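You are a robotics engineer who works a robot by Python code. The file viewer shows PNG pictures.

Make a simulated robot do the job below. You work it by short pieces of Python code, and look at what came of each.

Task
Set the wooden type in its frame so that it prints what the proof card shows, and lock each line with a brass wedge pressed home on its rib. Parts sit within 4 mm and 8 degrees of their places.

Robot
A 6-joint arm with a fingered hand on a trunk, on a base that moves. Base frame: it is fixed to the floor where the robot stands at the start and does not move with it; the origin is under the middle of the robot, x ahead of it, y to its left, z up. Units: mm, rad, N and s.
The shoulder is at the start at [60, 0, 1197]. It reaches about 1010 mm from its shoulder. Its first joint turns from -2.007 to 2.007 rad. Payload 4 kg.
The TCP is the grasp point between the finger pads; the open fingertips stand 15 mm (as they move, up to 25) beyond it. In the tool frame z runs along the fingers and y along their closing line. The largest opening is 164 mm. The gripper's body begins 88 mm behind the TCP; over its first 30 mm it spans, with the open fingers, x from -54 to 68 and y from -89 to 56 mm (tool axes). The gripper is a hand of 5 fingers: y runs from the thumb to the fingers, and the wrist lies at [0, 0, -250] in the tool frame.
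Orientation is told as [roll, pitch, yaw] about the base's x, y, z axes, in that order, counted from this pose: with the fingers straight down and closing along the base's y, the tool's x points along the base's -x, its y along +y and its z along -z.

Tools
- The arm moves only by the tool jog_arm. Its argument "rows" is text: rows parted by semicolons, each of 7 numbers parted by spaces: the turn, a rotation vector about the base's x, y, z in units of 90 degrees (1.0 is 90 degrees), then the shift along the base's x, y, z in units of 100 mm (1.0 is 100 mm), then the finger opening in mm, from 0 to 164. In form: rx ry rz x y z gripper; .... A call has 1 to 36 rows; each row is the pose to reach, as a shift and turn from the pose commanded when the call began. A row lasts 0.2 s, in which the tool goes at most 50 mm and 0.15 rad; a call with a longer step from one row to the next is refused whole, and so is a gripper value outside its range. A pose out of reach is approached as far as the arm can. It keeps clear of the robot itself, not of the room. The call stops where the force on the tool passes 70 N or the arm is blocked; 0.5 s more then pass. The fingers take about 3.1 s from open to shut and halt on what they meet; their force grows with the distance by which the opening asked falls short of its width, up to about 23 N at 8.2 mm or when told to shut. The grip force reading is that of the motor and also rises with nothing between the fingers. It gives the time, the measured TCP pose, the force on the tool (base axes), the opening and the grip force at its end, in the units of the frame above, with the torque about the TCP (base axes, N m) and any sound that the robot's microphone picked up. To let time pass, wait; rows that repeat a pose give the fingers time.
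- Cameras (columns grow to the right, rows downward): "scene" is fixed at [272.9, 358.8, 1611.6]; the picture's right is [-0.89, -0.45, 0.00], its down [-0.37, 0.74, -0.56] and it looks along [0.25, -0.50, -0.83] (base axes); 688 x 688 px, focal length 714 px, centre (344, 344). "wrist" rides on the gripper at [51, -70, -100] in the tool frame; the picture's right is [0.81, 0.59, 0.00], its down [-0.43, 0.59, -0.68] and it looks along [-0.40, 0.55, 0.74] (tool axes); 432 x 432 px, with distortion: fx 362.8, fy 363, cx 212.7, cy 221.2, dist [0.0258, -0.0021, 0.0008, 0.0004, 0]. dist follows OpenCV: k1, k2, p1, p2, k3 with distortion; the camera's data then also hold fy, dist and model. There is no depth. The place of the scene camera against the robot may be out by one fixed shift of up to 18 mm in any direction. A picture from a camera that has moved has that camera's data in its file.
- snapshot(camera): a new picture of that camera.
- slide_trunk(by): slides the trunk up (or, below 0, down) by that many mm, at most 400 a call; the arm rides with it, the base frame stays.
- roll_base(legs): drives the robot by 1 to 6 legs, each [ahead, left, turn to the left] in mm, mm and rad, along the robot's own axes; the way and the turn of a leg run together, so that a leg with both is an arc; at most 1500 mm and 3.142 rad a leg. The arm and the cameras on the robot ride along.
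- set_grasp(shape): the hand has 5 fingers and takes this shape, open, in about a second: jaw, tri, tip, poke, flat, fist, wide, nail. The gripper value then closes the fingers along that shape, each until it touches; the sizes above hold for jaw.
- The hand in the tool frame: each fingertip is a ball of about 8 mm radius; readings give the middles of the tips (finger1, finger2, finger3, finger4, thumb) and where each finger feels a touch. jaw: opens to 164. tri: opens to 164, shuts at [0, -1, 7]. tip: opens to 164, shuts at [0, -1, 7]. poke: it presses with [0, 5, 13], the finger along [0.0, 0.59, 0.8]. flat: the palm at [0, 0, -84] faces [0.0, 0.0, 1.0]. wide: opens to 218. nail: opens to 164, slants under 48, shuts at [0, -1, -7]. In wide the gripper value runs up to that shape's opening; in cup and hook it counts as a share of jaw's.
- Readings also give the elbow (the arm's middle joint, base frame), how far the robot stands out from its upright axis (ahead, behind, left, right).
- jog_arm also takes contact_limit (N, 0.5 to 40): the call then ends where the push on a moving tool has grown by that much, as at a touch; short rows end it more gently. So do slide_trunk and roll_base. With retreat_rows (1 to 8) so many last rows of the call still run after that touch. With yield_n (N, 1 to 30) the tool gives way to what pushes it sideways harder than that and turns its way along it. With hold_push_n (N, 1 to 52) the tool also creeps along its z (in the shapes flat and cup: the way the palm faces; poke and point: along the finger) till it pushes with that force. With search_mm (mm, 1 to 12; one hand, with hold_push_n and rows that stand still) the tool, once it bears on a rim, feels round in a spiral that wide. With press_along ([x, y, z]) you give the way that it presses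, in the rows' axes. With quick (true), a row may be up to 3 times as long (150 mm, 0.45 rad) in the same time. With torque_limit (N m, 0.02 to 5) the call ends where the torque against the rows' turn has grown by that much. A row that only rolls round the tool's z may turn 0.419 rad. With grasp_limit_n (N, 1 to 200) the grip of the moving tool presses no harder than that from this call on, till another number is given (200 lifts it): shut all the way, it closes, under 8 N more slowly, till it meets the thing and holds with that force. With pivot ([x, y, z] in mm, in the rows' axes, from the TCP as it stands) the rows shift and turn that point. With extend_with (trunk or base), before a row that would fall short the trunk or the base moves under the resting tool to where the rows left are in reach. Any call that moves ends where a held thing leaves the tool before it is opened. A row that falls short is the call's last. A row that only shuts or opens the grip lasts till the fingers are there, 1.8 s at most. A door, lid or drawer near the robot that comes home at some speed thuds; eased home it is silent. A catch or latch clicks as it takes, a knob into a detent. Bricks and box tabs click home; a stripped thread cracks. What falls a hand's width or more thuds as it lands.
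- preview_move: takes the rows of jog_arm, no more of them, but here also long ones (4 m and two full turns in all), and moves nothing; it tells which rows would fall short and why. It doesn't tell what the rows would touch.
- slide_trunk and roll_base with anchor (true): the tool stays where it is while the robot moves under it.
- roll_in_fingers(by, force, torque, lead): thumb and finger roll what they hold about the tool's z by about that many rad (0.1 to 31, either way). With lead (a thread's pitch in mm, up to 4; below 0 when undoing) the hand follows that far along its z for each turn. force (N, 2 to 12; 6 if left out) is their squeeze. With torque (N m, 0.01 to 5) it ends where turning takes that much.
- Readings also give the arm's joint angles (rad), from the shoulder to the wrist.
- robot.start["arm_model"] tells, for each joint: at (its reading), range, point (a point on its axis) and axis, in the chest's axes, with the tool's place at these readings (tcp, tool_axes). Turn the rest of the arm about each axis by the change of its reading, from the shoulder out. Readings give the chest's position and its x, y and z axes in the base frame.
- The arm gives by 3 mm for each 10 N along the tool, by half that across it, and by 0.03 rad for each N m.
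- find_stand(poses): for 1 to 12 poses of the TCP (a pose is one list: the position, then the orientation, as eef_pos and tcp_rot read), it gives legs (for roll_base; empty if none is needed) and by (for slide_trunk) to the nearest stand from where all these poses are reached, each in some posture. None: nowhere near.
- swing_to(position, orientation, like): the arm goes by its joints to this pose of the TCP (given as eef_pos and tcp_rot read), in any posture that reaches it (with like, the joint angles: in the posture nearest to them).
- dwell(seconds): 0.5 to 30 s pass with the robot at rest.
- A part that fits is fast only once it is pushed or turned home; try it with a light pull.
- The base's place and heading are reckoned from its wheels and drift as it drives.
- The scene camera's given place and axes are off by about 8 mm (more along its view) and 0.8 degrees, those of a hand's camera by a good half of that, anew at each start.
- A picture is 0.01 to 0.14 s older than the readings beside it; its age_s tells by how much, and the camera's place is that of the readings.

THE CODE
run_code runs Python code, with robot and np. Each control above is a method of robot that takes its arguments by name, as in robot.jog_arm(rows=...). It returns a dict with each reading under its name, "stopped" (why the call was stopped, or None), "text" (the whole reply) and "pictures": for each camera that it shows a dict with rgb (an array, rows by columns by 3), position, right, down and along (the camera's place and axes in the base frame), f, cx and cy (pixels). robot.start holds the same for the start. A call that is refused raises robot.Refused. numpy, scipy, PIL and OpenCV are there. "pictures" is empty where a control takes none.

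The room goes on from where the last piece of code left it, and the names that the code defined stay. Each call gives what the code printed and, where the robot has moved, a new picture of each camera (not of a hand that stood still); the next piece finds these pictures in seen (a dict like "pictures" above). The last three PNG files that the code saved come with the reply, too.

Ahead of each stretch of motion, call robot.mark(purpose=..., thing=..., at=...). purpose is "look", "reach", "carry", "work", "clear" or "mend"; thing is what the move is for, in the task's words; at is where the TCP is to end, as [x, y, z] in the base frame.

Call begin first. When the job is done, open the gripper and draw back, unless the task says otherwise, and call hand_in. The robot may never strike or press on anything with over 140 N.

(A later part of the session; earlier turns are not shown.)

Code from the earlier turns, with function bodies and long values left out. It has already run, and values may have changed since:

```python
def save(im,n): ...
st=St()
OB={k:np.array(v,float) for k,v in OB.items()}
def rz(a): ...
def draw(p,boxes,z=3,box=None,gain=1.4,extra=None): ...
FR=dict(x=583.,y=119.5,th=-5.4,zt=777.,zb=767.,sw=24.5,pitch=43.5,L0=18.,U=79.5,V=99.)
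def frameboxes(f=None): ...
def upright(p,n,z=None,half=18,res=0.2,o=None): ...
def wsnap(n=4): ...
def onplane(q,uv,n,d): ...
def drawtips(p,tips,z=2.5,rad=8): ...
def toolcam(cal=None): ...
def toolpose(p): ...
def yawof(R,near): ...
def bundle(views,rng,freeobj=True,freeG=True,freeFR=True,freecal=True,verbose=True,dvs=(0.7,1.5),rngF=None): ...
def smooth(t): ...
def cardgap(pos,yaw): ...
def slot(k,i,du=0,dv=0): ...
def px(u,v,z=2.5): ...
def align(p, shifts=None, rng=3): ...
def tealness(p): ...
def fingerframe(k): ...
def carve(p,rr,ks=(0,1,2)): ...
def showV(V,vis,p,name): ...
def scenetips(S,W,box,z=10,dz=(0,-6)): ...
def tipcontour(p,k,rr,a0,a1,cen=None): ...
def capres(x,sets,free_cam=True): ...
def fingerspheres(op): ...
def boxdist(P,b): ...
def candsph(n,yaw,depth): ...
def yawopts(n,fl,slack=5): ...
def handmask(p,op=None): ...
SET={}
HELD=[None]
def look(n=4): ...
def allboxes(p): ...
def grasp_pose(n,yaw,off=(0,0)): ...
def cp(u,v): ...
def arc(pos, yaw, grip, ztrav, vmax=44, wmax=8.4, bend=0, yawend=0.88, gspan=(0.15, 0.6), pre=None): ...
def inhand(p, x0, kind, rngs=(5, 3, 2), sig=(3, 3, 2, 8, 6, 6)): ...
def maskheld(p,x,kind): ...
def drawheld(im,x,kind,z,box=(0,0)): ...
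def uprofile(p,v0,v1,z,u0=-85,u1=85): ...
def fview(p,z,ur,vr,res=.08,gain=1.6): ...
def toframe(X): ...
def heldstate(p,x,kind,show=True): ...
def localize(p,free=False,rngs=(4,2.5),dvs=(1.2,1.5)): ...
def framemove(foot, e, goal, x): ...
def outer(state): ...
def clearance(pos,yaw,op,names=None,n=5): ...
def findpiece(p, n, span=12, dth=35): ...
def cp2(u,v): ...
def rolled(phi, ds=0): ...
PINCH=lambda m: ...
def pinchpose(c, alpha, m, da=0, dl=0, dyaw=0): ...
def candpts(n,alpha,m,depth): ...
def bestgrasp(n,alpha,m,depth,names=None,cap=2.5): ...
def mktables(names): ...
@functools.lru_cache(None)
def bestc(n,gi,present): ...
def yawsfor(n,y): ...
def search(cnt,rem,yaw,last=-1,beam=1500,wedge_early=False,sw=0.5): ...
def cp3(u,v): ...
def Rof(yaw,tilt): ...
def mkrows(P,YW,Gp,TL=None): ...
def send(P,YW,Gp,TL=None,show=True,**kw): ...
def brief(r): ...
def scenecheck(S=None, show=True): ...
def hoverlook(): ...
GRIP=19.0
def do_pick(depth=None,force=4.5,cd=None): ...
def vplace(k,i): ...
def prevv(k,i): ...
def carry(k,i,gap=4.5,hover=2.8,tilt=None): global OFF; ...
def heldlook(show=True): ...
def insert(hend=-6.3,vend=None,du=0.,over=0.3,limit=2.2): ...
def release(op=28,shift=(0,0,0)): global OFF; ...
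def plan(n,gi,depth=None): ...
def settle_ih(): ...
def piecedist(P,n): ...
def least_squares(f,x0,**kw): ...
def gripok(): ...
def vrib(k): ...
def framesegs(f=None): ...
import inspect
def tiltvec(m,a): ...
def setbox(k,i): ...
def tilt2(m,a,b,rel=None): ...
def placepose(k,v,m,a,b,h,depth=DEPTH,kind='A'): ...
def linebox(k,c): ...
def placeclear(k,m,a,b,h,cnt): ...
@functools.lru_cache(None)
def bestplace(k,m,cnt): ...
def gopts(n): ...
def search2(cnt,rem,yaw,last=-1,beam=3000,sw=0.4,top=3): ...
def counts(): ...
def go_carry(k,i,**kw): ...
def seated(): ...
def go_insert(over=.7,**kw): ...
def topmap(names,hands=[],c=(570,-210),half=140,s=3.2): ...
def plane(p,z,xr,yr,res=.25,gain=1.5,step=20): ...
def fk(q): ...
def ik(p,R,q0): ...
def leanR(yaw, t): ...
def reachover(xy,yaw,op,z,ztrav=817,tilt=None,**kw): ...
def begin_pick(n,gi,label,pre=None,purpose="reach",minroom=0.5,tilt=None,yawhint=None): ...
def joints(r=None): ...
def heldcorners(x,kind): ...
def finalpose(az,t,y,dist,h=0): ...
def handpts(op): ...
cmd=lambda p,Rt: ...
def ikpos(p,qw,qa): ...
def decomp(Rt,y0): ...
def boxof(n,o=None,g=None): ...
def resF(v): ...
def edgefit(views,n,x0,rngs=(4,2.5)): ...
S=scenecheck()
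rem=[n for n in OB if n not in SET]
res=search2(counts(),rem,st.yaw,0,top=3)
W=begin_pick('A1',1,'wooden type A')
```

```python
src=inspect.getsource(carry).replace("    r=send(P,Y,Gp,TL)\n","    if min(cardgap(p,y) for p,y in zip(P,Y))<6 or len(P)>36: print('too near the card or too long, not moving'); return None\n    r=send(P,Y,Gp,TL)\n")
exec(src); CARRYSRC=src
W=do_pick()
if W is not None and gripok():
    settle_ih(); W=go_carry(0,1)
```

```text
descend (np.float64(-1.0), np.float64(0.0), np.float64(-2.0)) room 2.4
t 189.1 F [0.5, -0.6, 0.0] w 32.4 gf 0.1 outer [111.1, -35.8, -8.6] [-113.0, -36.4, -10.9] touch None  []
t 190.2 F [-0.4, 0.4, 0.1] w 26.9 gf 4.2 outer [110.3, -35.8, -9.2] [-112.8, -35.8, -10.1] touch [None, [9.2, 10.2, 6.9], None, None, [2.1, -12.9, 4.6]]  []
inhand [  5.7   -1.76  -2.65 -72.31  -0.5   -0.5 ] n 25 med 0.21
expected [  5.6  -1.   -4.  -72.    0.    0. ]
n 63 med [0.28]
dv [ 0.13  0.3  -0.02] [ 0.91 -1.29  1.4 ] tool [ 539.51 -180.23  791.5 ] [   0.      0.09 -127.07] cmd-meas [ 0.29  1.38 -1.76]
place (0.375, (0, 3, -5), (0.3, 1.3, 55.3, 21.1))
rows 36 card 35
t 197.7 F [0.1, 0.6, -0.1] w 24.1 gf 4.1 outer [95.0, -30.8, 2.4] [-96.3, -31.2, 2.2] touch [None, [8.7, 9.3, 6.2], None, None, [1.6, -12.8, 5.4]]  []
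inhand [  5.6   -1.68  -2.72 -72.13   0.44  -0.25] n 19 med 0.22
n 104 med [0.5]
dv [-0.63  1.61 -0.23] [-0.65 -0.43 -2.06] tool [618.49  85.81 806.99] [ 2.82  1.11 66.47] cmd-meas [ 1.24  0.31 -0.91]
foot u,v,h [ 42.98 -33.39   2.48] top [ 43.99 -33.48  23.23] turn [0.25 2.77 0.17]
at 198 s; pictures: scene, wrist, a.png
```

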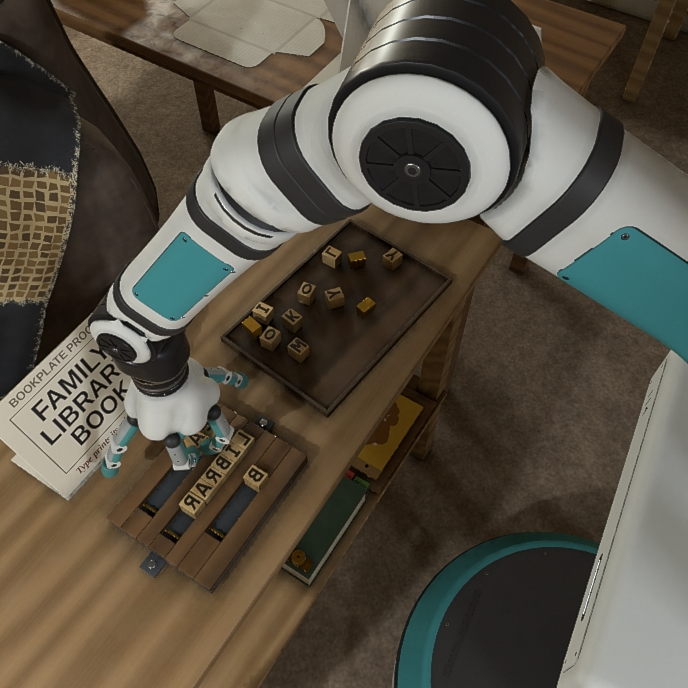

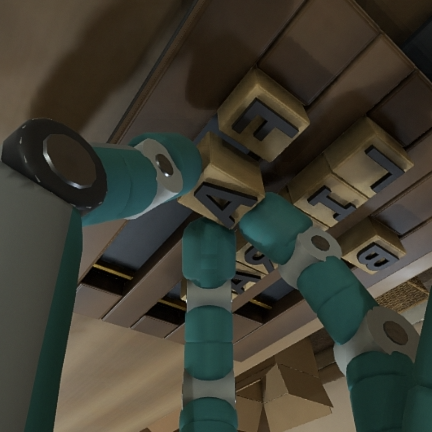

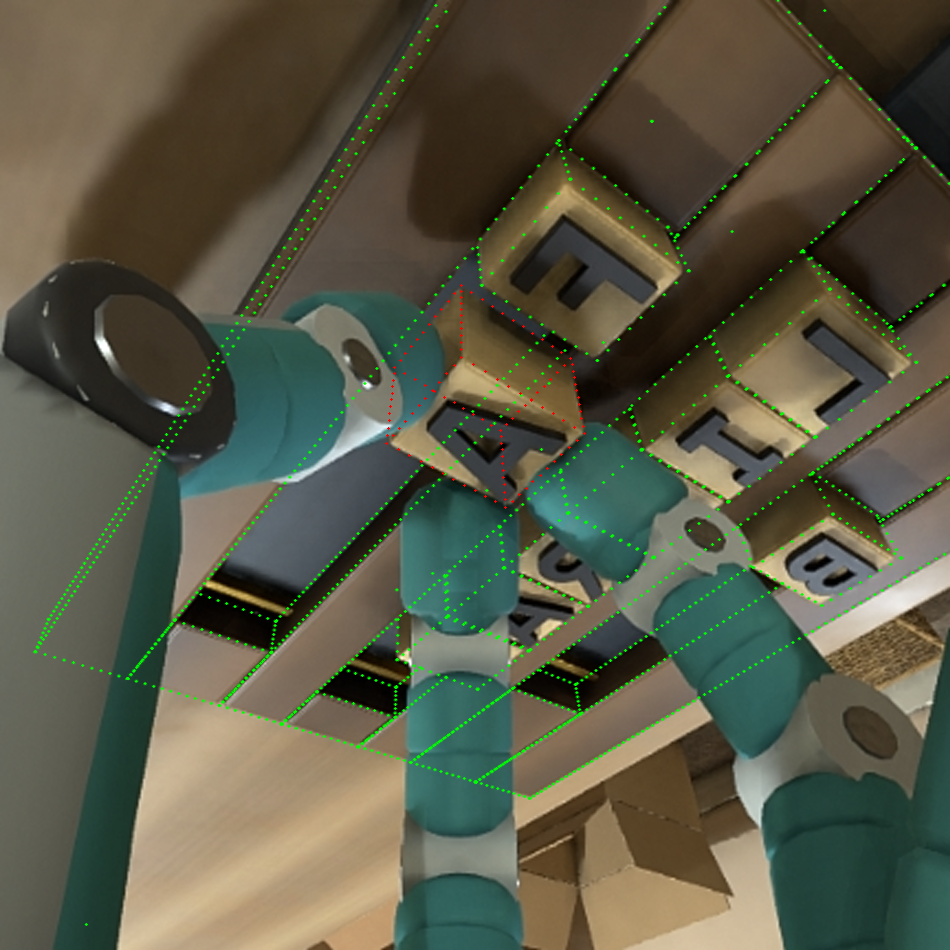

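```python
st.job['abh']=(0,3,-5.8)
W=go_insert(over=.5)
if seated(): W=release(30,(1.3,0,0.3))
```

```text
t 199.4 F [-0.6, 0.1, 0.8] w 24.0 gf 4.1 outer [95.0, -30.8, 2.4] [-96.3, -31.2, 2.2] touch [None, [9.2, 9.9, 5.3], None, None, [2.4, -13.0, 5.9]] STOP stopped in row 6: the force on the tool changed by as much as was aske []
rows 8
inhand [  5.38  -0.65  -2.58 -71.86  -0.51  -1.23] n 18 med 0.35
n 94 med [0.43]
dv [-1.16 -0.45 -0.6 ] [-0.51  0.76 -1.18] tool [618.93  82.69 801.52] [ 2.8   0.97 66.43] cmd-meas [ 1.37  0.61 -0.12]
foot u,v,h [ 43.19 -36.22  -3.11] top [ 43.82 -36.01  17.65] turn [-0.56  1.73  0.41]
at 199 s; pictures: scene, wrist, a.png
```

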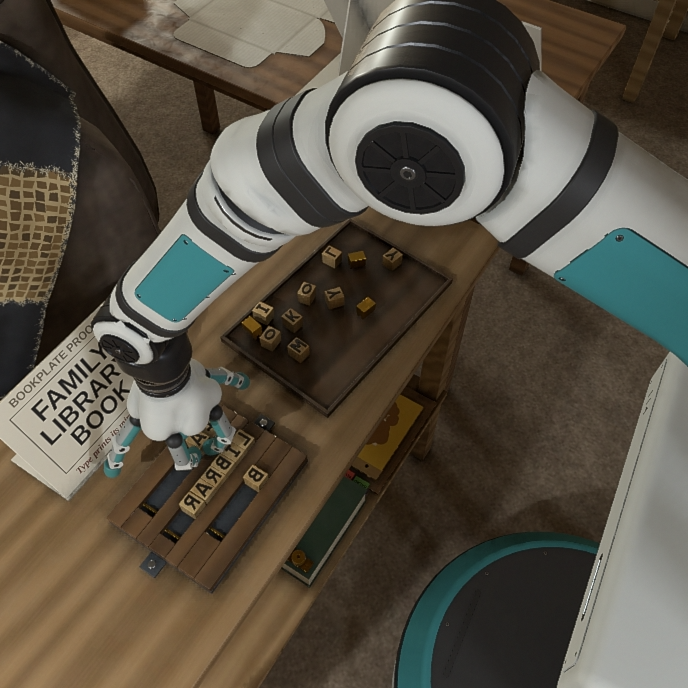

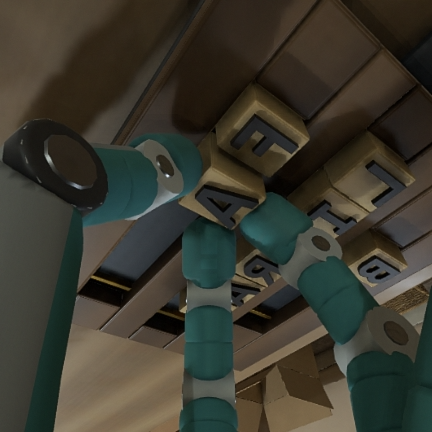

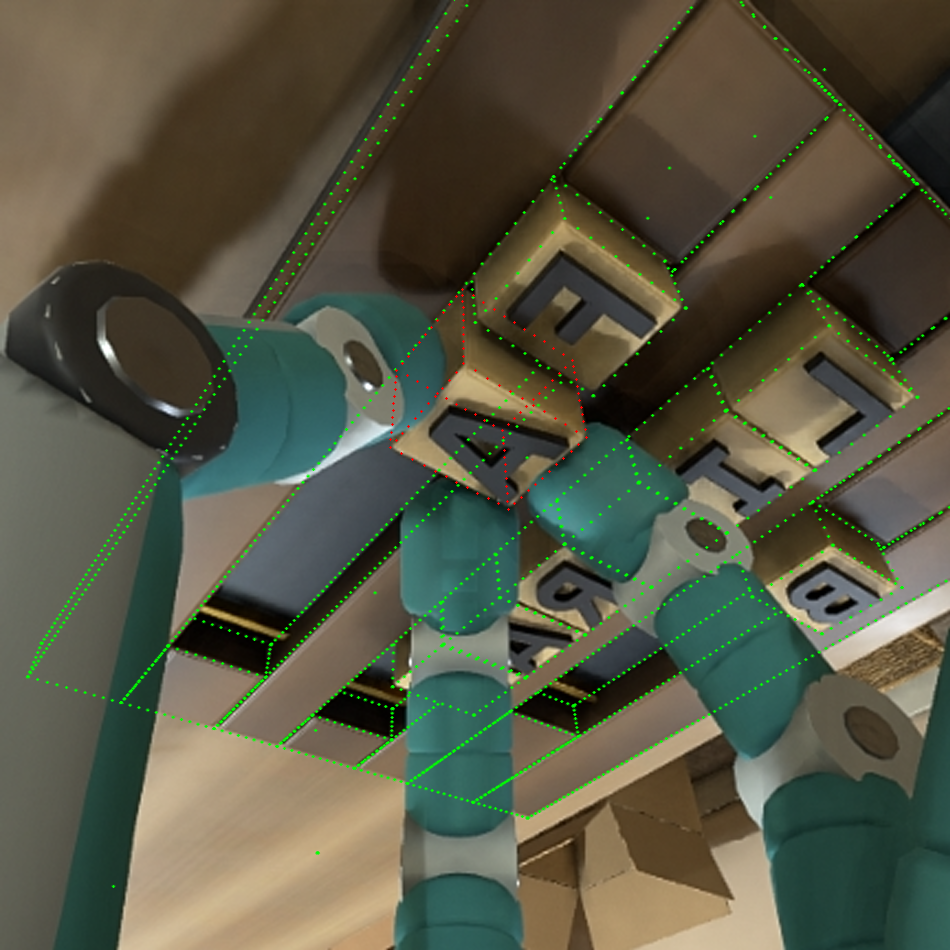

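```python
def finish_insert(over=.5,du=0.,limit=3):
    j=st.job; k,i=j['k'],j['i']; h=j['abh'][2]; tgt=np.array([(1-k)*44+du,vplace(k,i)-over,h]); d=rz(FR['th'])@(tgt-st.foot); n=int(max(2,np.ceil(np.linalg.norm(d)/1.6))); p0=st.pos.copy()
    r=send([p0+d*[(a+1)/n,(a+1)/n,min(1,1.5*(a+1)/n)] for a in range(n)],[st.yaw]*n,[GRIP]*n,contact_limit=limit); return heldlook()
st.job['abh']=(0,3,-5.3)
W=finish_insert(du=-.3)
if seated(): W=release(30,(1.3,0,0.3))
```

```text
t 200.3 F [-0.1, 1.8, 0.6] w 23.7 gf 4.4 outer [95.0, -30.8, 2.4] [-96.3, -31.2, 2.2] touch [None, [9.0, 9.6, 6.2], None, None, [1.5, -13.5, 6.1]]  []
inhand [  5.09  -0.58  -2.65 -73.43   1.57  -0.44] n 16 med 0.29
n 93 med [0.48]
dv [-0.01  1.47 -0.26] [-0.64 -1.25 -0.95] tool [618.36  79.85 800.02] [ 2.81  1.01 66.42] cmd-meas [ 2.05 -0.36 -0.81]
foot u,v,h [ 42.67 -38.08  -4.51] top [ 43.58 -38.6   16.23] turn [ 1.4   2.54 -1.17]
at 200 s; pictures: scene, wrist, a.png
```

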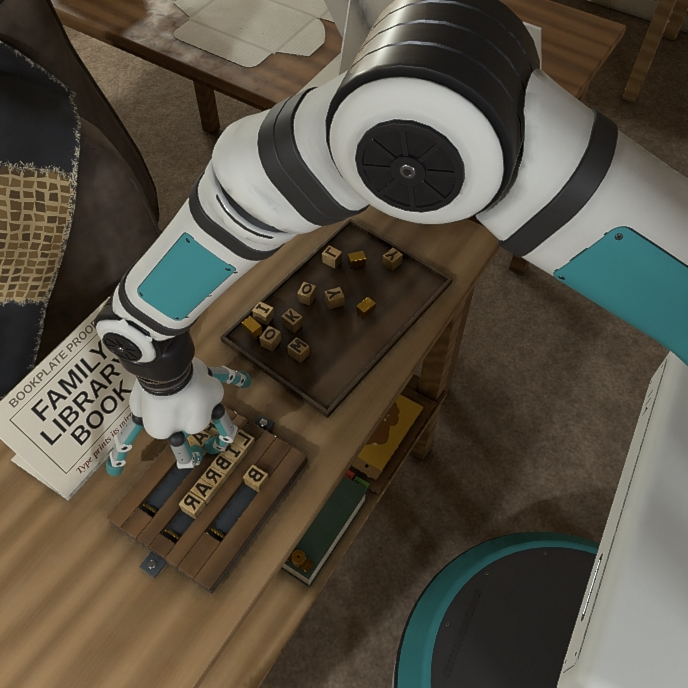

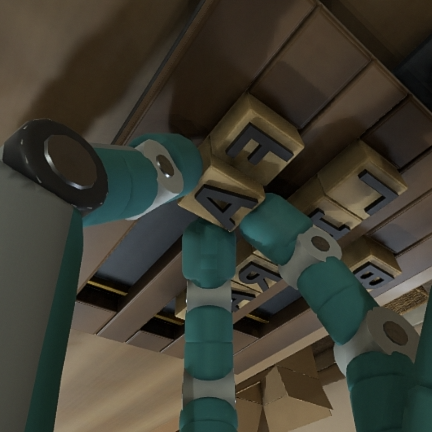

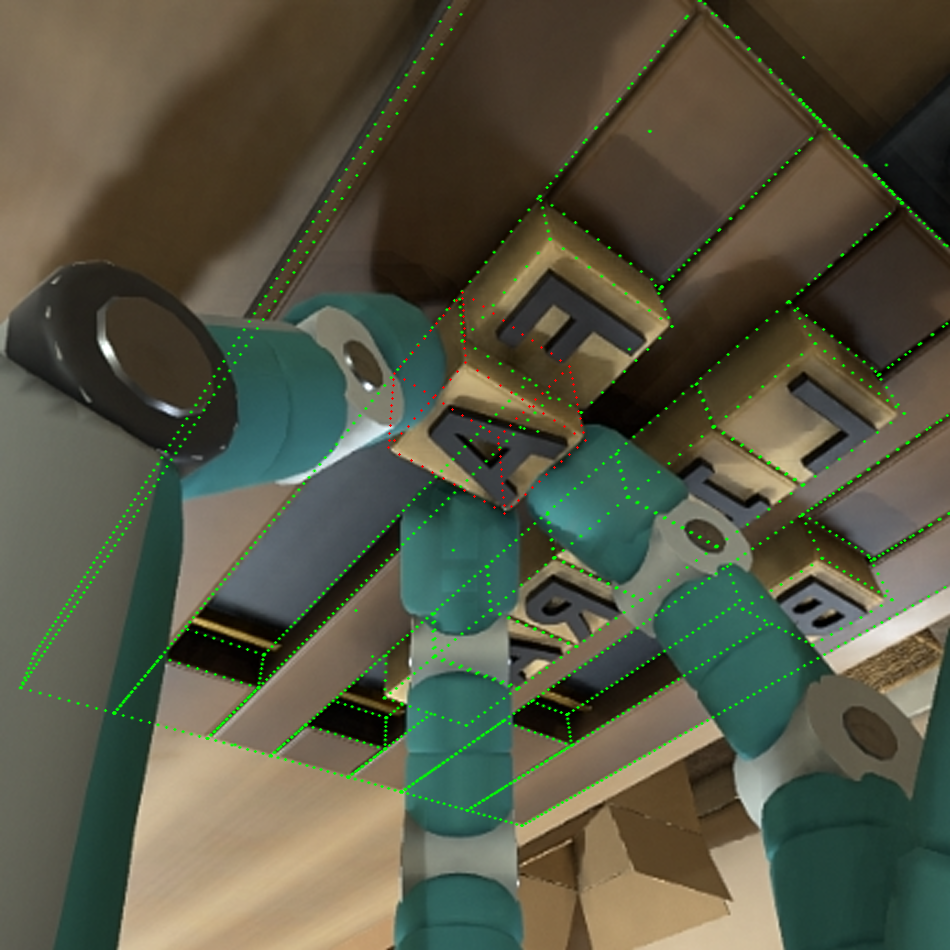

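```python
def seated():
    k=st.job['k']; a,b,h=st.job['abh']
    return abs(st.foot[0]-(1-k)*44)<1.7 and st.foot[2]<min(h+1.6,-2) and abs(st.e[0]+a)<5.5 and abs(st.e[1]-b)<5 and abs(st.e[2])<5
W=release(30,(1.5,.4,0.3))
```

```text
t 201.8 F [-0.2, 0.4, -0.7] w 28.7 gf 0.0 outer [111.0, -36.0, -9.0] [-110.8, -36.3, -8.8] touch None  []
n 112 med [0.74]
dv [-0.28  1.46 -1.12] [-1.43  0.4  -0.02] tool [619.95  79.61 800.54] [ 2.71  1.01 66.5 ] cmd-meas [ 2.01  0.13 -1.02]
A1 set at u,v [ 44.09 -39.27] wanted 44 -39.5 turn -1.2
at 202 s; pictures: scene, wrist, c.png
```

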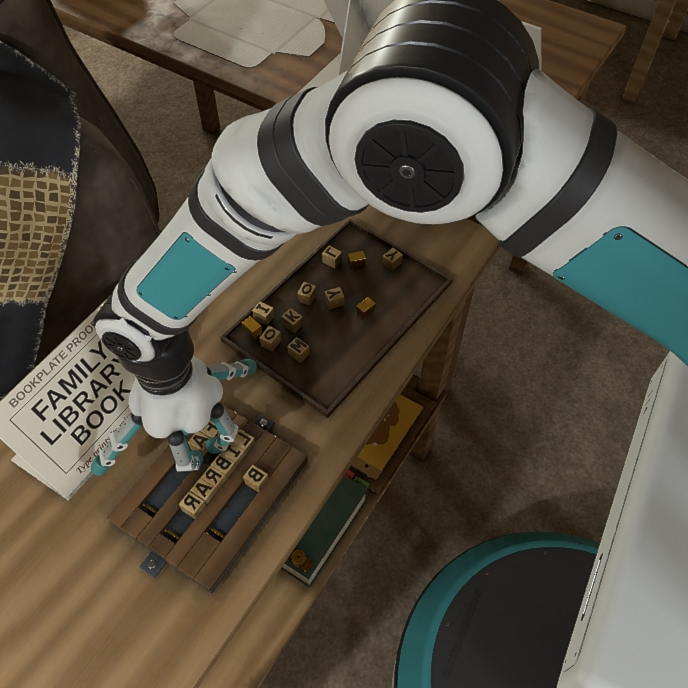

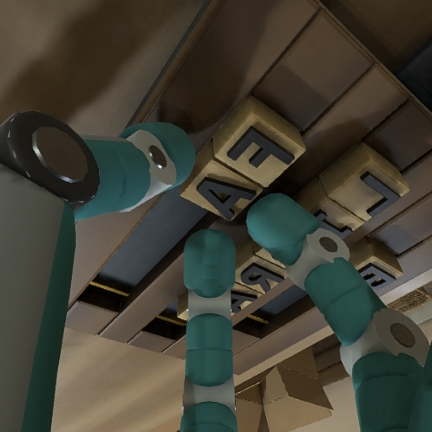

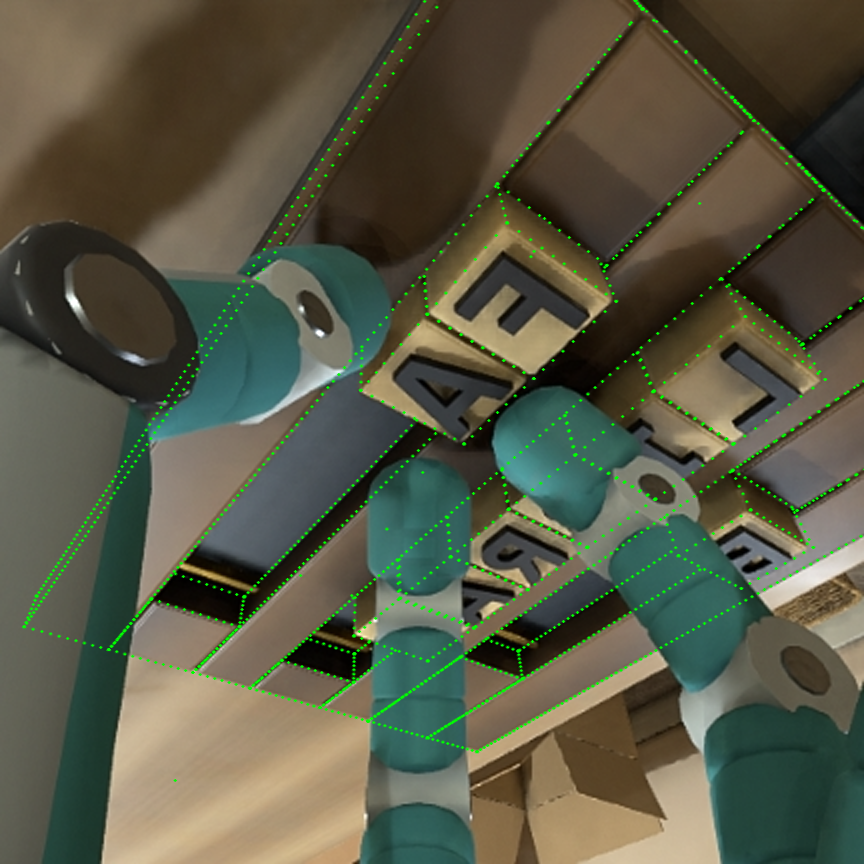

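```python
OFF=np.array([.8,.8,-1.8])
W=begin_pick('M',1,'wooden type M'); save(upright(W,'M'),'b.png')
```

```text
M plan (array([ 3., -2., -8., 33.]), np.float64(1.8), np.float64(3.7), np.float64(-0.4)) yaw 51
rows 9 card 33
t 204.1 F [-0.3, 0.2, 0.0] w 31.7 gf 0.2 outer [113.1, -36.2, -11.1] [-112.1, -35.8, -11.0] touch None  []
n 114 med [0.98]
dv [-2.15 -2.03  0.08] [-0.23 -0.2  -0.3 ] tool [ 575.29 -111.42  808.59] [ 0.11 -0.08 51.7 ] cmd-meas [1.54 4.36 0.41]
M shift [-0.24 -0.34 -0.72]
at 204 s; pictures: scene, wrist, a.png, b.png
```

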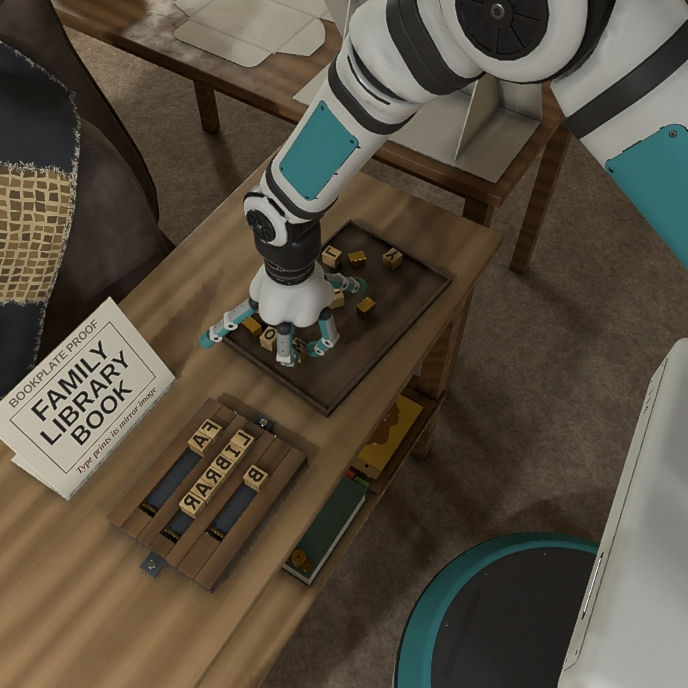

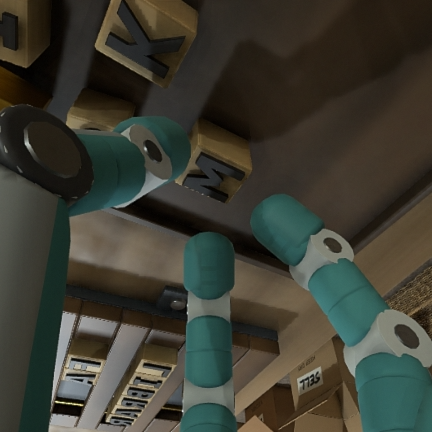

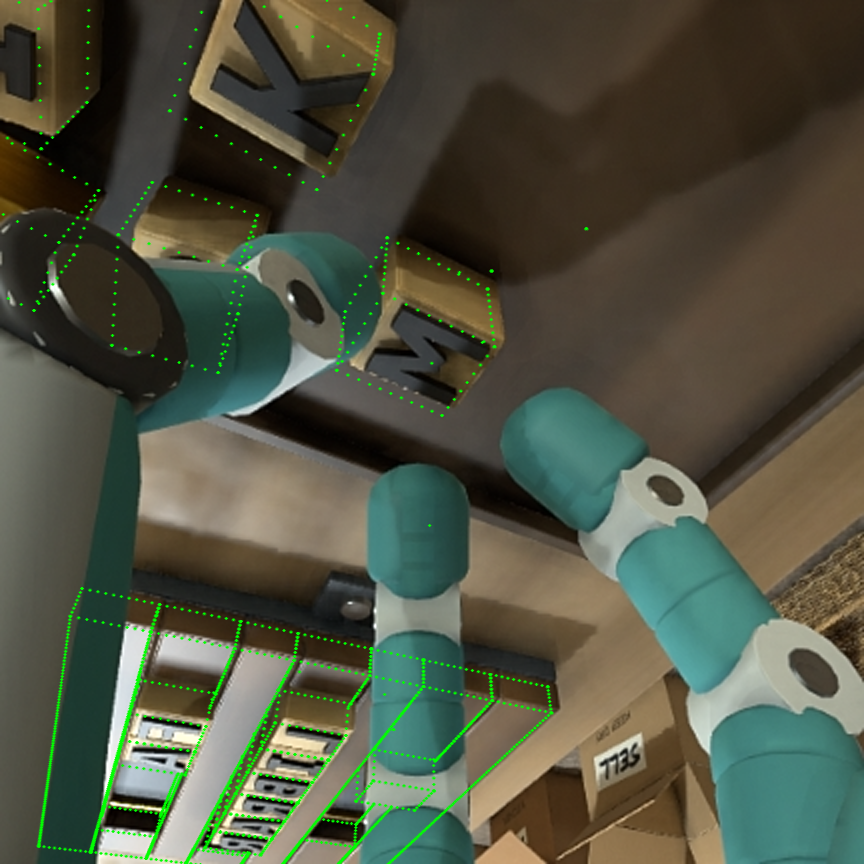

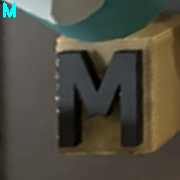

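```python
OB['M']=OB['M']-[-.24,-.34,-.72]
def hoverlook(W=None):
    n=st.job['n']; W=W or look(4); allo=[m for m in OB if m!=HELD[0]]
    W['objs']=[m for m in allo if m not in SET]; W['useframe']=False; align(W); localize(W,False,(4,2.5))
    old=OB[n].copy(); bundle([W],2.5,[n],False,False,False,dvs=(1.2,1.5),verbose=False); print(n,'shift',OB[n]-old)
    st.W=W; save(draw(W,[boxof(m) for m in allo]+frameboxes(),2),'a.png'); return W
W=hoverlook(W)
```

```text
n 29 med [0.39]
dv [-0.18 -0.1   0.32] [-0.11 -0.97  1.03] tool [ 577.17 -109.5   808.85] [ 0.11 -0.1  51.79] cmd-meas [-0.35  2.44  0.16]
M shift [ 0.52  0.25 -1.18]
at 204 s; pictures: a.png
```

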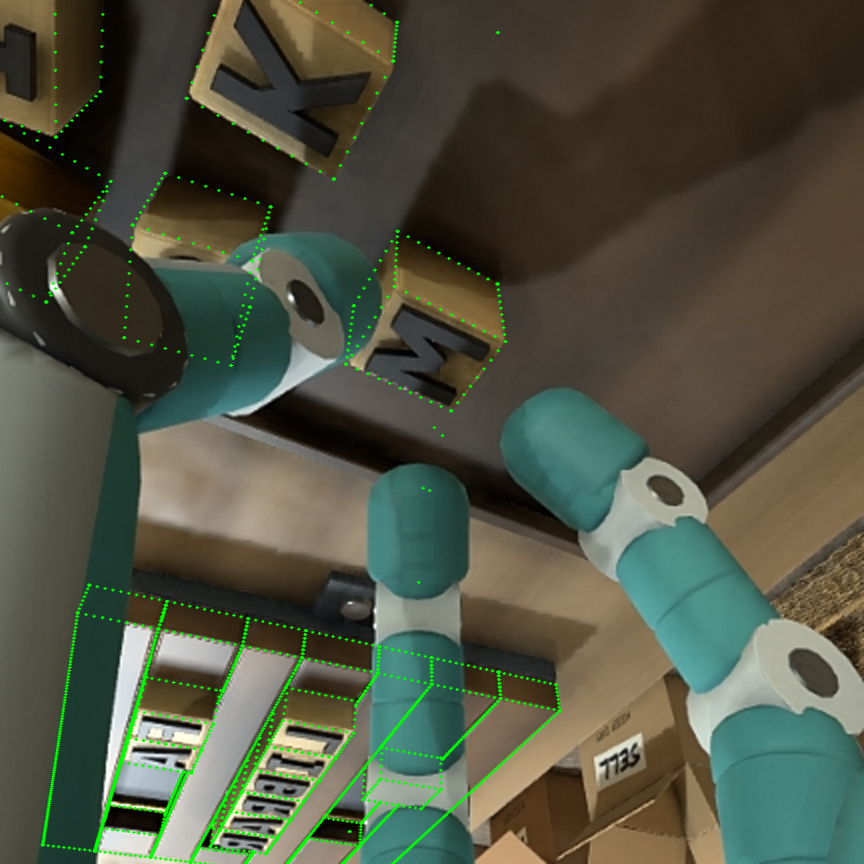

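```python
print(st.pos-np.array(st.last['eef_pos']))
W=do_pick(depth=3.7); print(st.pos-np.array(st.last['eef_pos']))
if W is not None and gripok():
    settle_ih(); W=go_carry(0,2); print(st.pos-np.array(st.last['eef_pos']))
```

```text
[-1.78  1.94  0.31]
descend (np.float64(2.5), np.float64(-2.0), np.float64(-8.0)) room 1.6
t 205.3 F [-0.1, 0.7, -0.5] w 31.7 gf 0.1 outer [113.1, -36.2, -11.1] [-112.1, -35.8, -11.0] touch None  []
t 206.4 F [-0.9, -0.7, -0.6] w 20.7 gf 3.3 outer [103.5, -34.4, -2.8] [-103.4, -33.4, -4.1] touch [None, [8.7, 10.8, 7.4], [-4.1, 9.8, 6.0], None, [1.8, -12.5, 7.8]]  []
inhand [  2.46   0.41  -4.36 -68.07  -3.93  -4.47] n 17 med 0.15
expected [  3.7   -0.38  -4.5  -72.     0.     0.  ]
n 81 med [0.52]
dv [ 0.08 -0.14 -0.35] [ 1.2   0.75 -0.81] tool [ 576.59 -107.17  791.61] [ 0.22 -0.11 50.42] cmd-meas [-0.03  1.6  -1.24]
[-0.53  1.93 -1.42]
place (0.375, (0, 3, -5), (0.3, 1.3, 35.6, 13.8))
rows 14 card 29
t 209.5 F [0.3, 0.2, 0.0] w 21.3 gf 3.1 outer [99.5, -32.2, -1.0] [-98.6, -32.3, 0.5] touch [None, [9.3, 9.9, 6.1], [-2.6, 10.7, 5.1], None, [2.3, -13.8, 7.3]]  []
inhand [  2.2    0.47  -3.78 -67.16  -2.12  -0.04] n 19 med 0.28
n 104 med [0.54]
dv [-0.39 -0.22 -0.83] [-2.3  -0.25 -1.66] tool [621.3  101.26 805.53] [ 2.91  1.31 62.4 ] cmd-meas [0.93 0.84 0.06]
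foot u,v,h [ 43.   -14.67   2.15] top [ 44.12 -13.85  22.88] turn [-2.2   3.15  1.07]
[-1.17  0.9  -1.11]
at 209 s; pictures: scene, wrist, a.png
```

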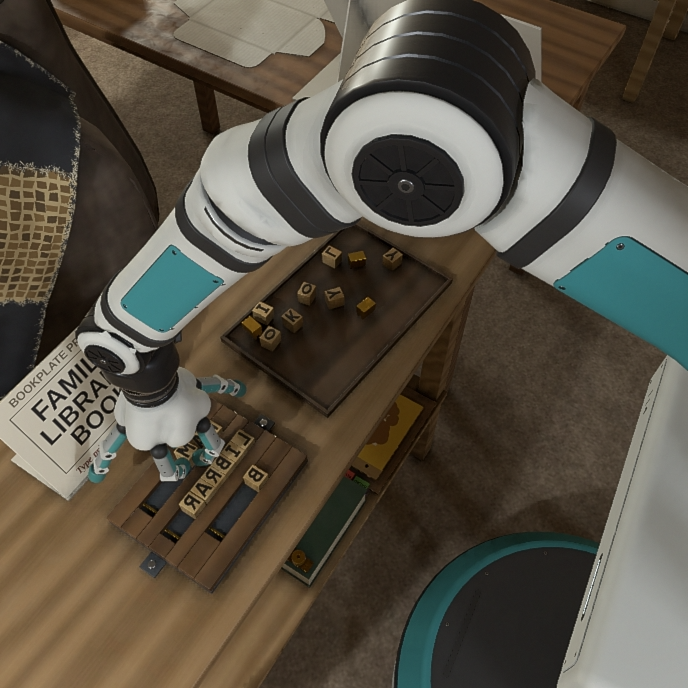

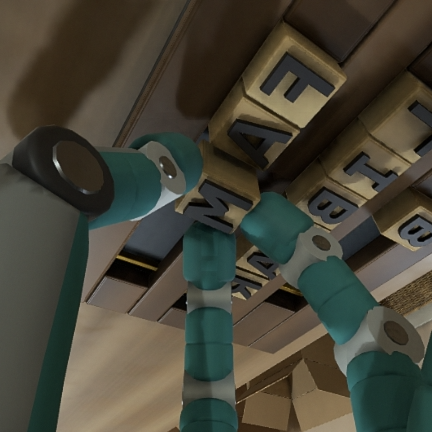

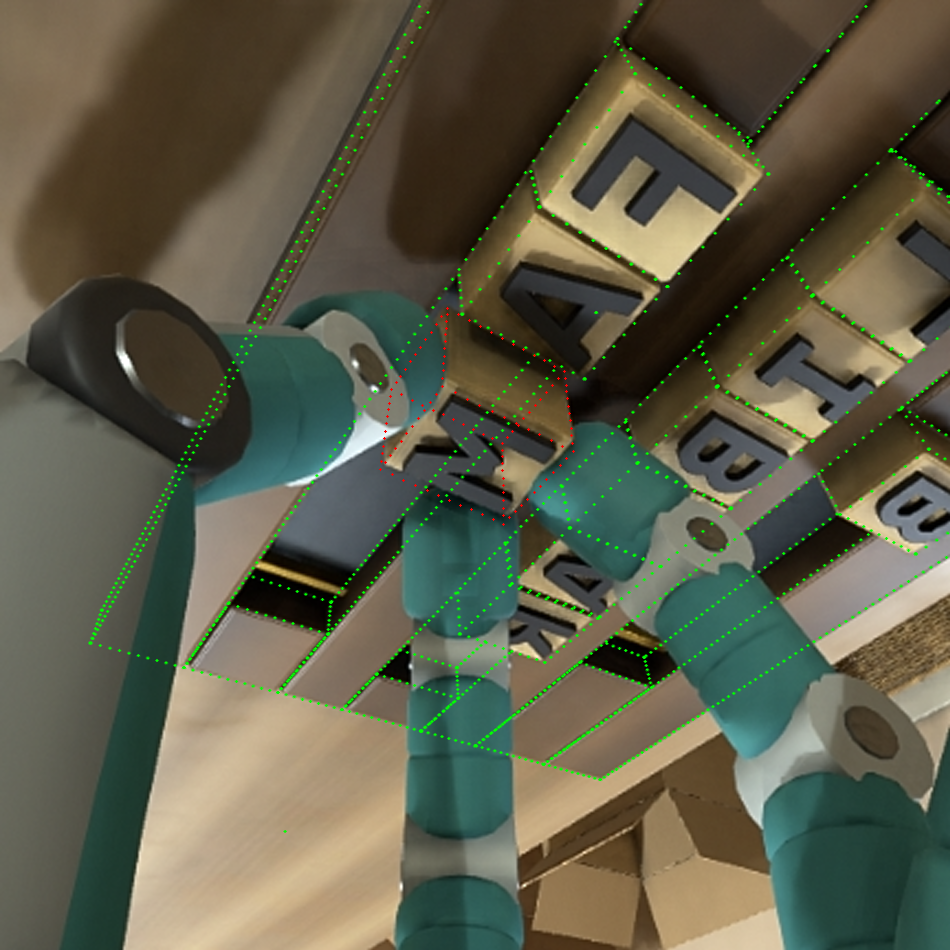

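```python
W=go_insert(over=.3,du=-.5,limit=2.8)
if seated(): W=release(30,(1.5,.3,0.3))
```

```text
t 211.7 F [-0.7, 1.7, 1.1] w 21.8 gf 3.2 outer [100.8, -32.8, -1.4] [-98.8, -31.9, -0.7] touch [None, [8.8, 9.4, 5.7], [-2.9, 10.9, 6.3], None, [1.6, -13.2, 6.7]]  []
rows 8
inhand [  1.78   0.71  -3.83 -66.64  -2.59   1.13] n 12 med 0.21
n 106 med [0.59]
dv [-0.16  1.89  0.16] [-2.35 -0.58 -1.83] tool [620.91  97.14 799.14] [ 2.91  1.31 61.4 ] cmd-meas [ 1.34 -0.25 -0.7 ]
foot u,v,h [ 42.51 -18.44  -4.15] top [ 44.07 -17.47  16.54] turn [-2.63  4.32  0.59]
t 213.4 F [0.4, 0.1, 0.1] w 28.3 gf 0.0 outer [110.1, -36.1, -7.1] [-108.2, -35.0, -5.5] touch None  []
n 119 med [0.54]
dv [-0.87  1.29  0.22] [-2.14 -0.16 -0.35] tool [622.65  96.28 799.38] [ 2.82  1.3  61.39] cmd-meas [ 1.12  0.76 -0.65]
M set at u,v [ 44.14 -19.51] wanted 44 -19.5 turn -0.8
at 213 s; pictures: scene, wrist, a.png, c.png
```

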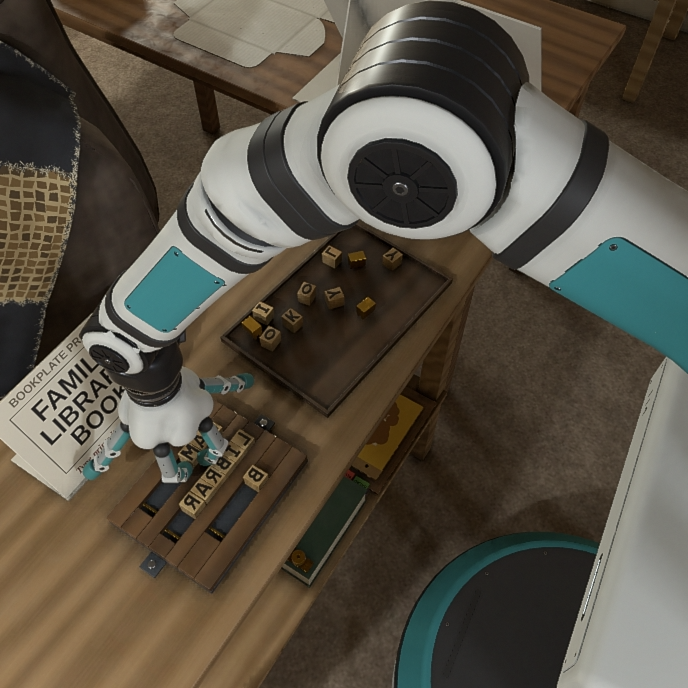

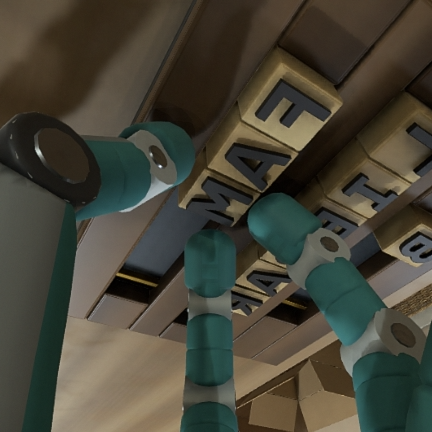

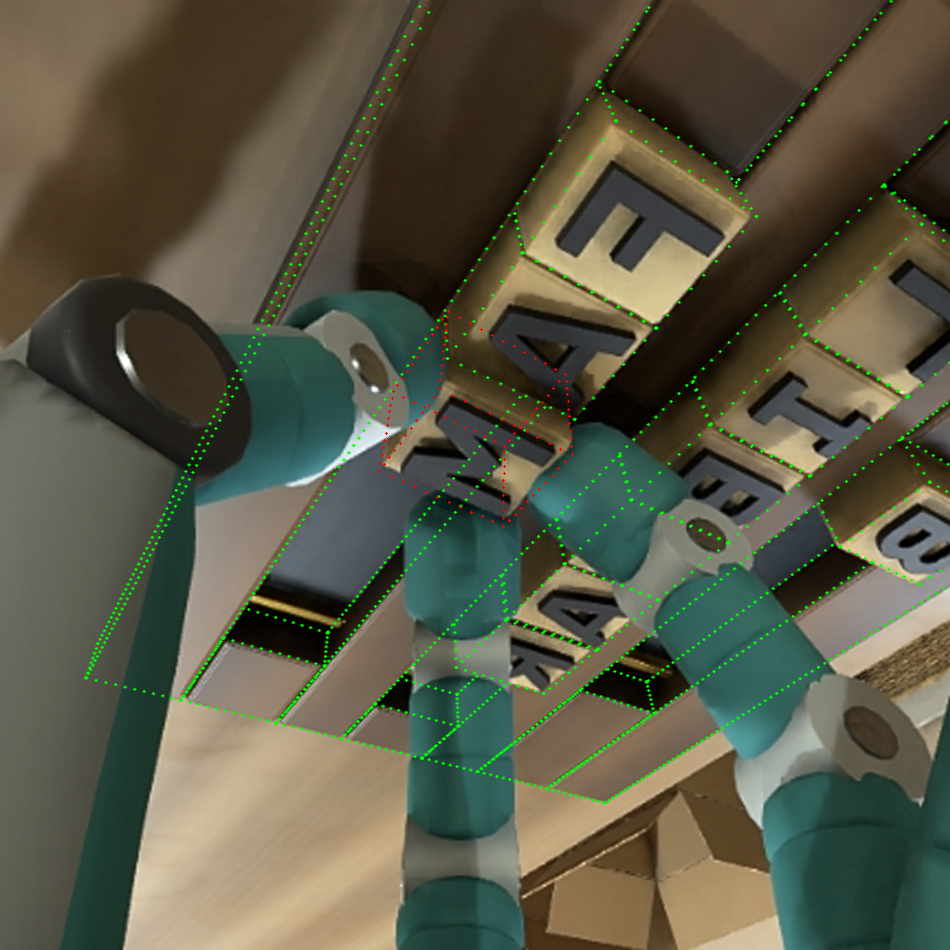

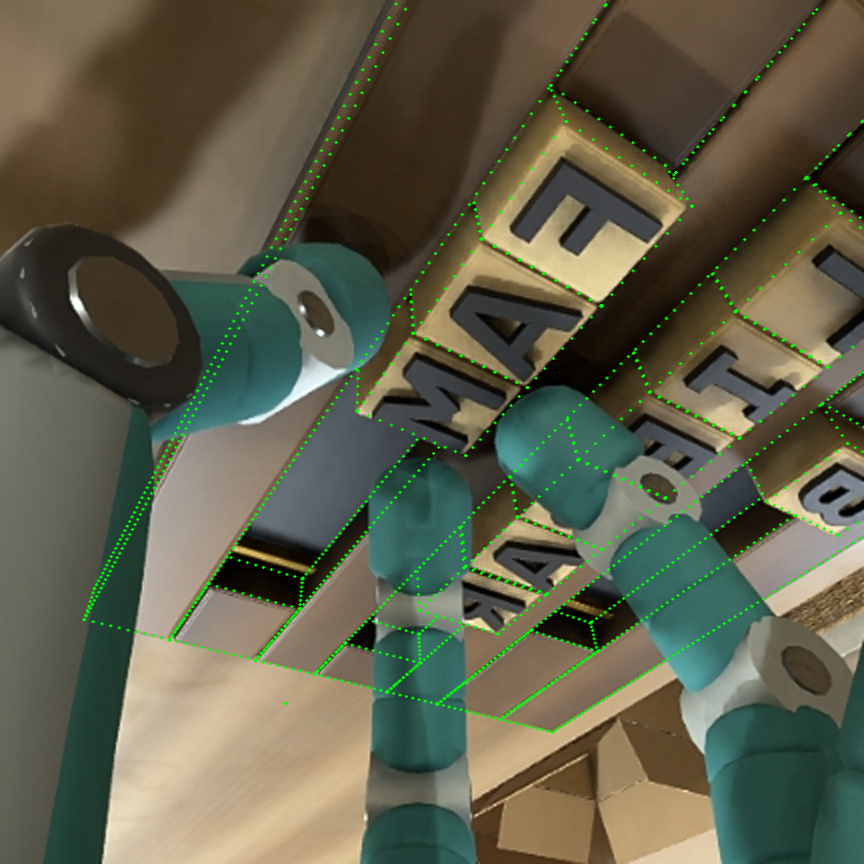

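```python
OFF=np.array([.5,.8,-1.8])
W=begin_pick('O2',2,'wooden type O'); save(upright(W,'O2'),'b.png')
```

```text
O2 plan (array([-1., -3., -8., 33.]), np.float64(2.5), np.float64(30.6), np.float64(17.2)) yaw 14
rows 12 card 2
t 216.4 F [0.0, 0.1, -0.1] w 31.5 gf 0.0 outer [110.9, -35.6, -8.6] [-112.7, -36.5, -11.1] touch None  []
n 55 med [0.37]
dv [-1.88  0.52 -0.02] [ 1.21 -1.22  0.36] tool [ 611.77 -209.02  810.99] [ 0.14  0.06 14.29] cmd-meas [ 0.47  3.07 -1.98]
O2 shift [0.3  0.07 0.29]
at 216 s; pictures: scene, wrist, a.png, b.png
```

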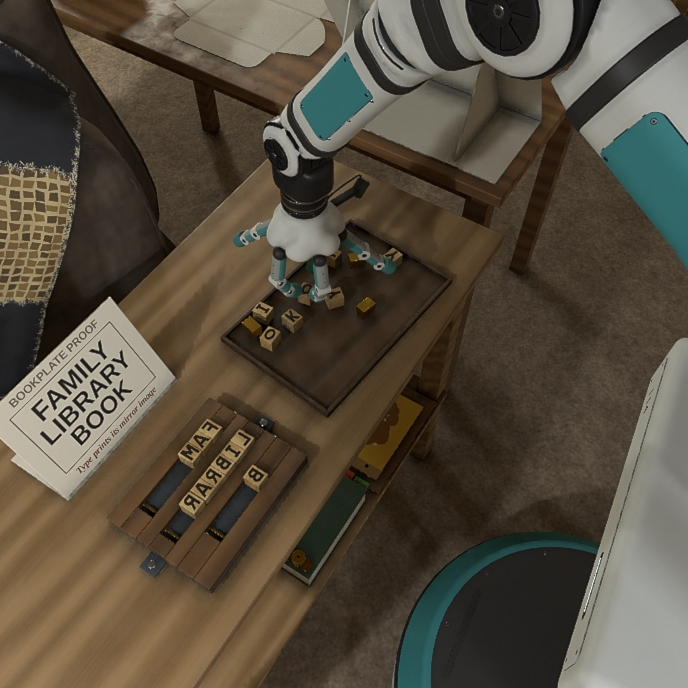

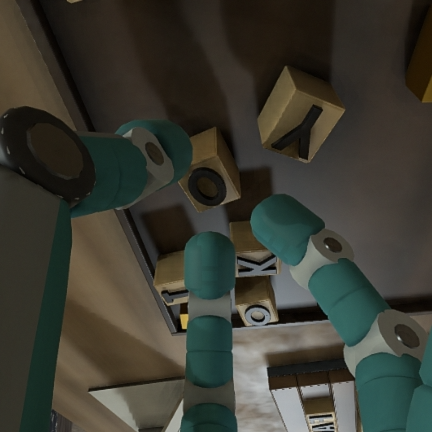

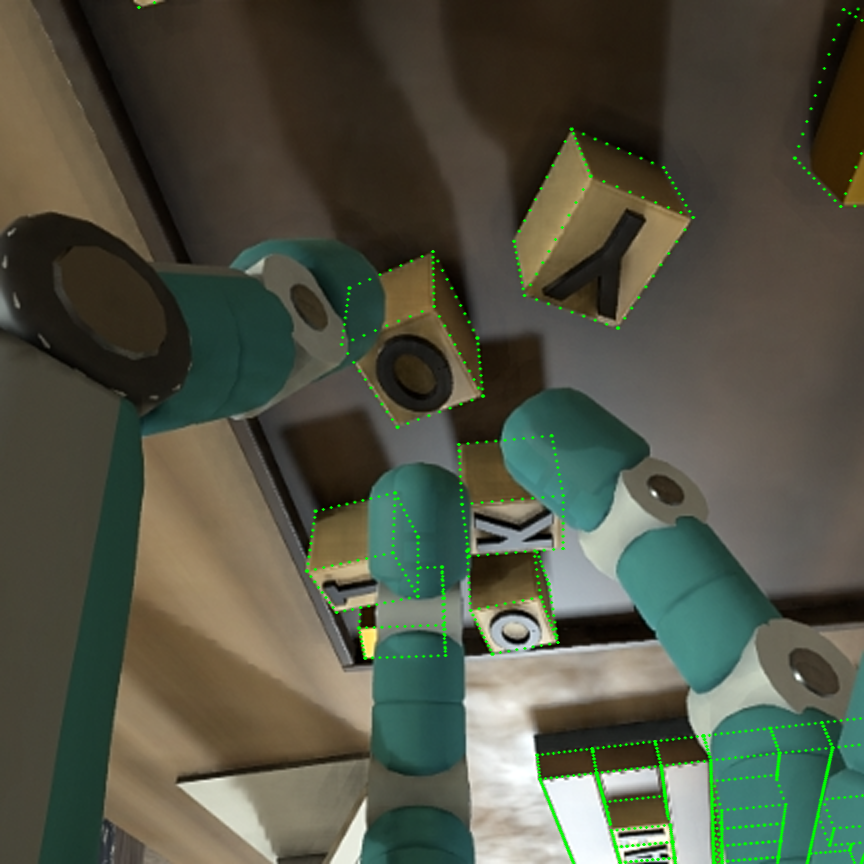

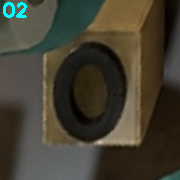

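```python
def arc_card(*a,**kw):
    for bend in (0,-10,-20,-30,-40,-55):
        kw['bend']=bend; P,Y,Gp=arc(*a,**kw); g=min(cardgap(p,y) for p,y in zip(P,Y))
        if g>=18: break
    return P,Y,Gp
def reachover(xy,yaw,op,z,ztrav=817,tilt=None,**kw):
    P,Y,Gp=arc_card(np.r_[xy,z]+OFF,yaw,op,ztrav+OFF[2],**kw); tl=np.zeros(3) if tilt is None else tilt
    TL=[st.tilt+(tl-st.tilt)*smooth((a-2)/max(2,len(P)*.5)) for a in range(len(P))]
    g=min(cardgap(p,y) for p,y in zip(P,Y)); print('rows',len(P),'card',round(g)); assert g>6
    return send(P,Y,Gp,TL)
CARRYSRC=CARRYSRC.replace("P,Y,Gp=arc(top,yp,GRIP,ztrav+OFF[2],bend=bend)","P,Y,Gp=arc_card(top,yp,GRIP,ztrav+OFF[2])"); exec(CARRYSRC)
PICKSRC=inspect.getsource(do_pick).replace("xy2,yaw2=pinchpose(OB[n],al,m,0,cd[1],0)","dl2=float(np.clip(cd[1],-.5,1.5)); xy2,yaw2=pinchpose(OB[n],al,m,0,dl2,0)").replace("[0,m*cd[1],0]","[0,m*(cd[1]+f*(dl2-cd[1])),0]").replace("-.06*abs(dl-.5)","-.1*abs(dl-.5)").replace("maskheld(W,st.IH,n[0]); localize(W,False,(3,2))","maskheld(W,st.IH,n[0]); W['objs']=[m_ for m_ in W['objs'] if m_ not in SET] if len(OB)-len(SET)>5 else W['objs']; W['useframe']=len(OB)-len(SET)<=5; localize(W,False,(3,2))")
exec(PICKSRC)
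W=do_pick()
if W is not None and gripok():
    settle_ih(); W=go_carry(2,1)
```

```text
descend (np.float64(-0.5), np.float64(-3.0), np.float64(-8.0)) room 2.3
t 217.8 F [-0.3, 0.4, 0.6] w 31.5 gf 0.1 outer [110.9, -35.6, -8.6] [-112.7, -36.5, -11.1] touch None  []
t 218.8 F [0.1, -0.1, 0.8] w 23.9 gf 4.2 outer [105.8, -34.7, -4.7] [-107.0, -34.2, -5.8] touch [None, [3.5, 12.2, 6.6], [-10.2, 11.0, 6.5], None, [-2.3, -12.4, 6.6]]  []
inhand [  -4.74    1.84   -4.63 -107.33   -2.1    -3.  ] n 25 med 0.3
expected [  -5.12   -0.85   -4.   -108.      0.      0.  ]
n 48 med [0.24]
dv [-0.54 -0.4  -0.25] [-0.21 -0.54  0.74] tool [ 610.4  -205.53  789.17] [ 0.24  0.2  22.17] cmd-meas [-0.46  2.   -0.99]
place (0.375, (0, -3, -5), (0.3, 1.3, 39.7, 13.8))
rows 22 card 93
t 223.5 F [-0.4, 0.0, -0.8] w 21.3 gf 2.9 outer [99.5, -32.8, -1.0] [-99.6, -31.6, -0.8] touch [None, [3.2, 12.4, 6.4], [-9.7, 11.3, 7.1], None, [-1.7, -12.7, 7.0]]  []
inhand [  -3.97    0.54   -5.25 -107.68   -0.1    -0.11] n 19 med 0.27
n 94 med [0.4]
dv [ 1.19  0.83 -0.29] [0.81 1.5  1.25] tool [530.02 112.62 805.36] [  2.78  -1.   -78.3 ] cmd-meas [-1.69  1.53 -1.  ]
foot u,v,h [-44.34 -13.63   3.45] top [-45.37 -13.63  24.2 ] turn [ 0.    2.84 -0.09]
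at 224 s; pictures: scene, wrist, a.png
```

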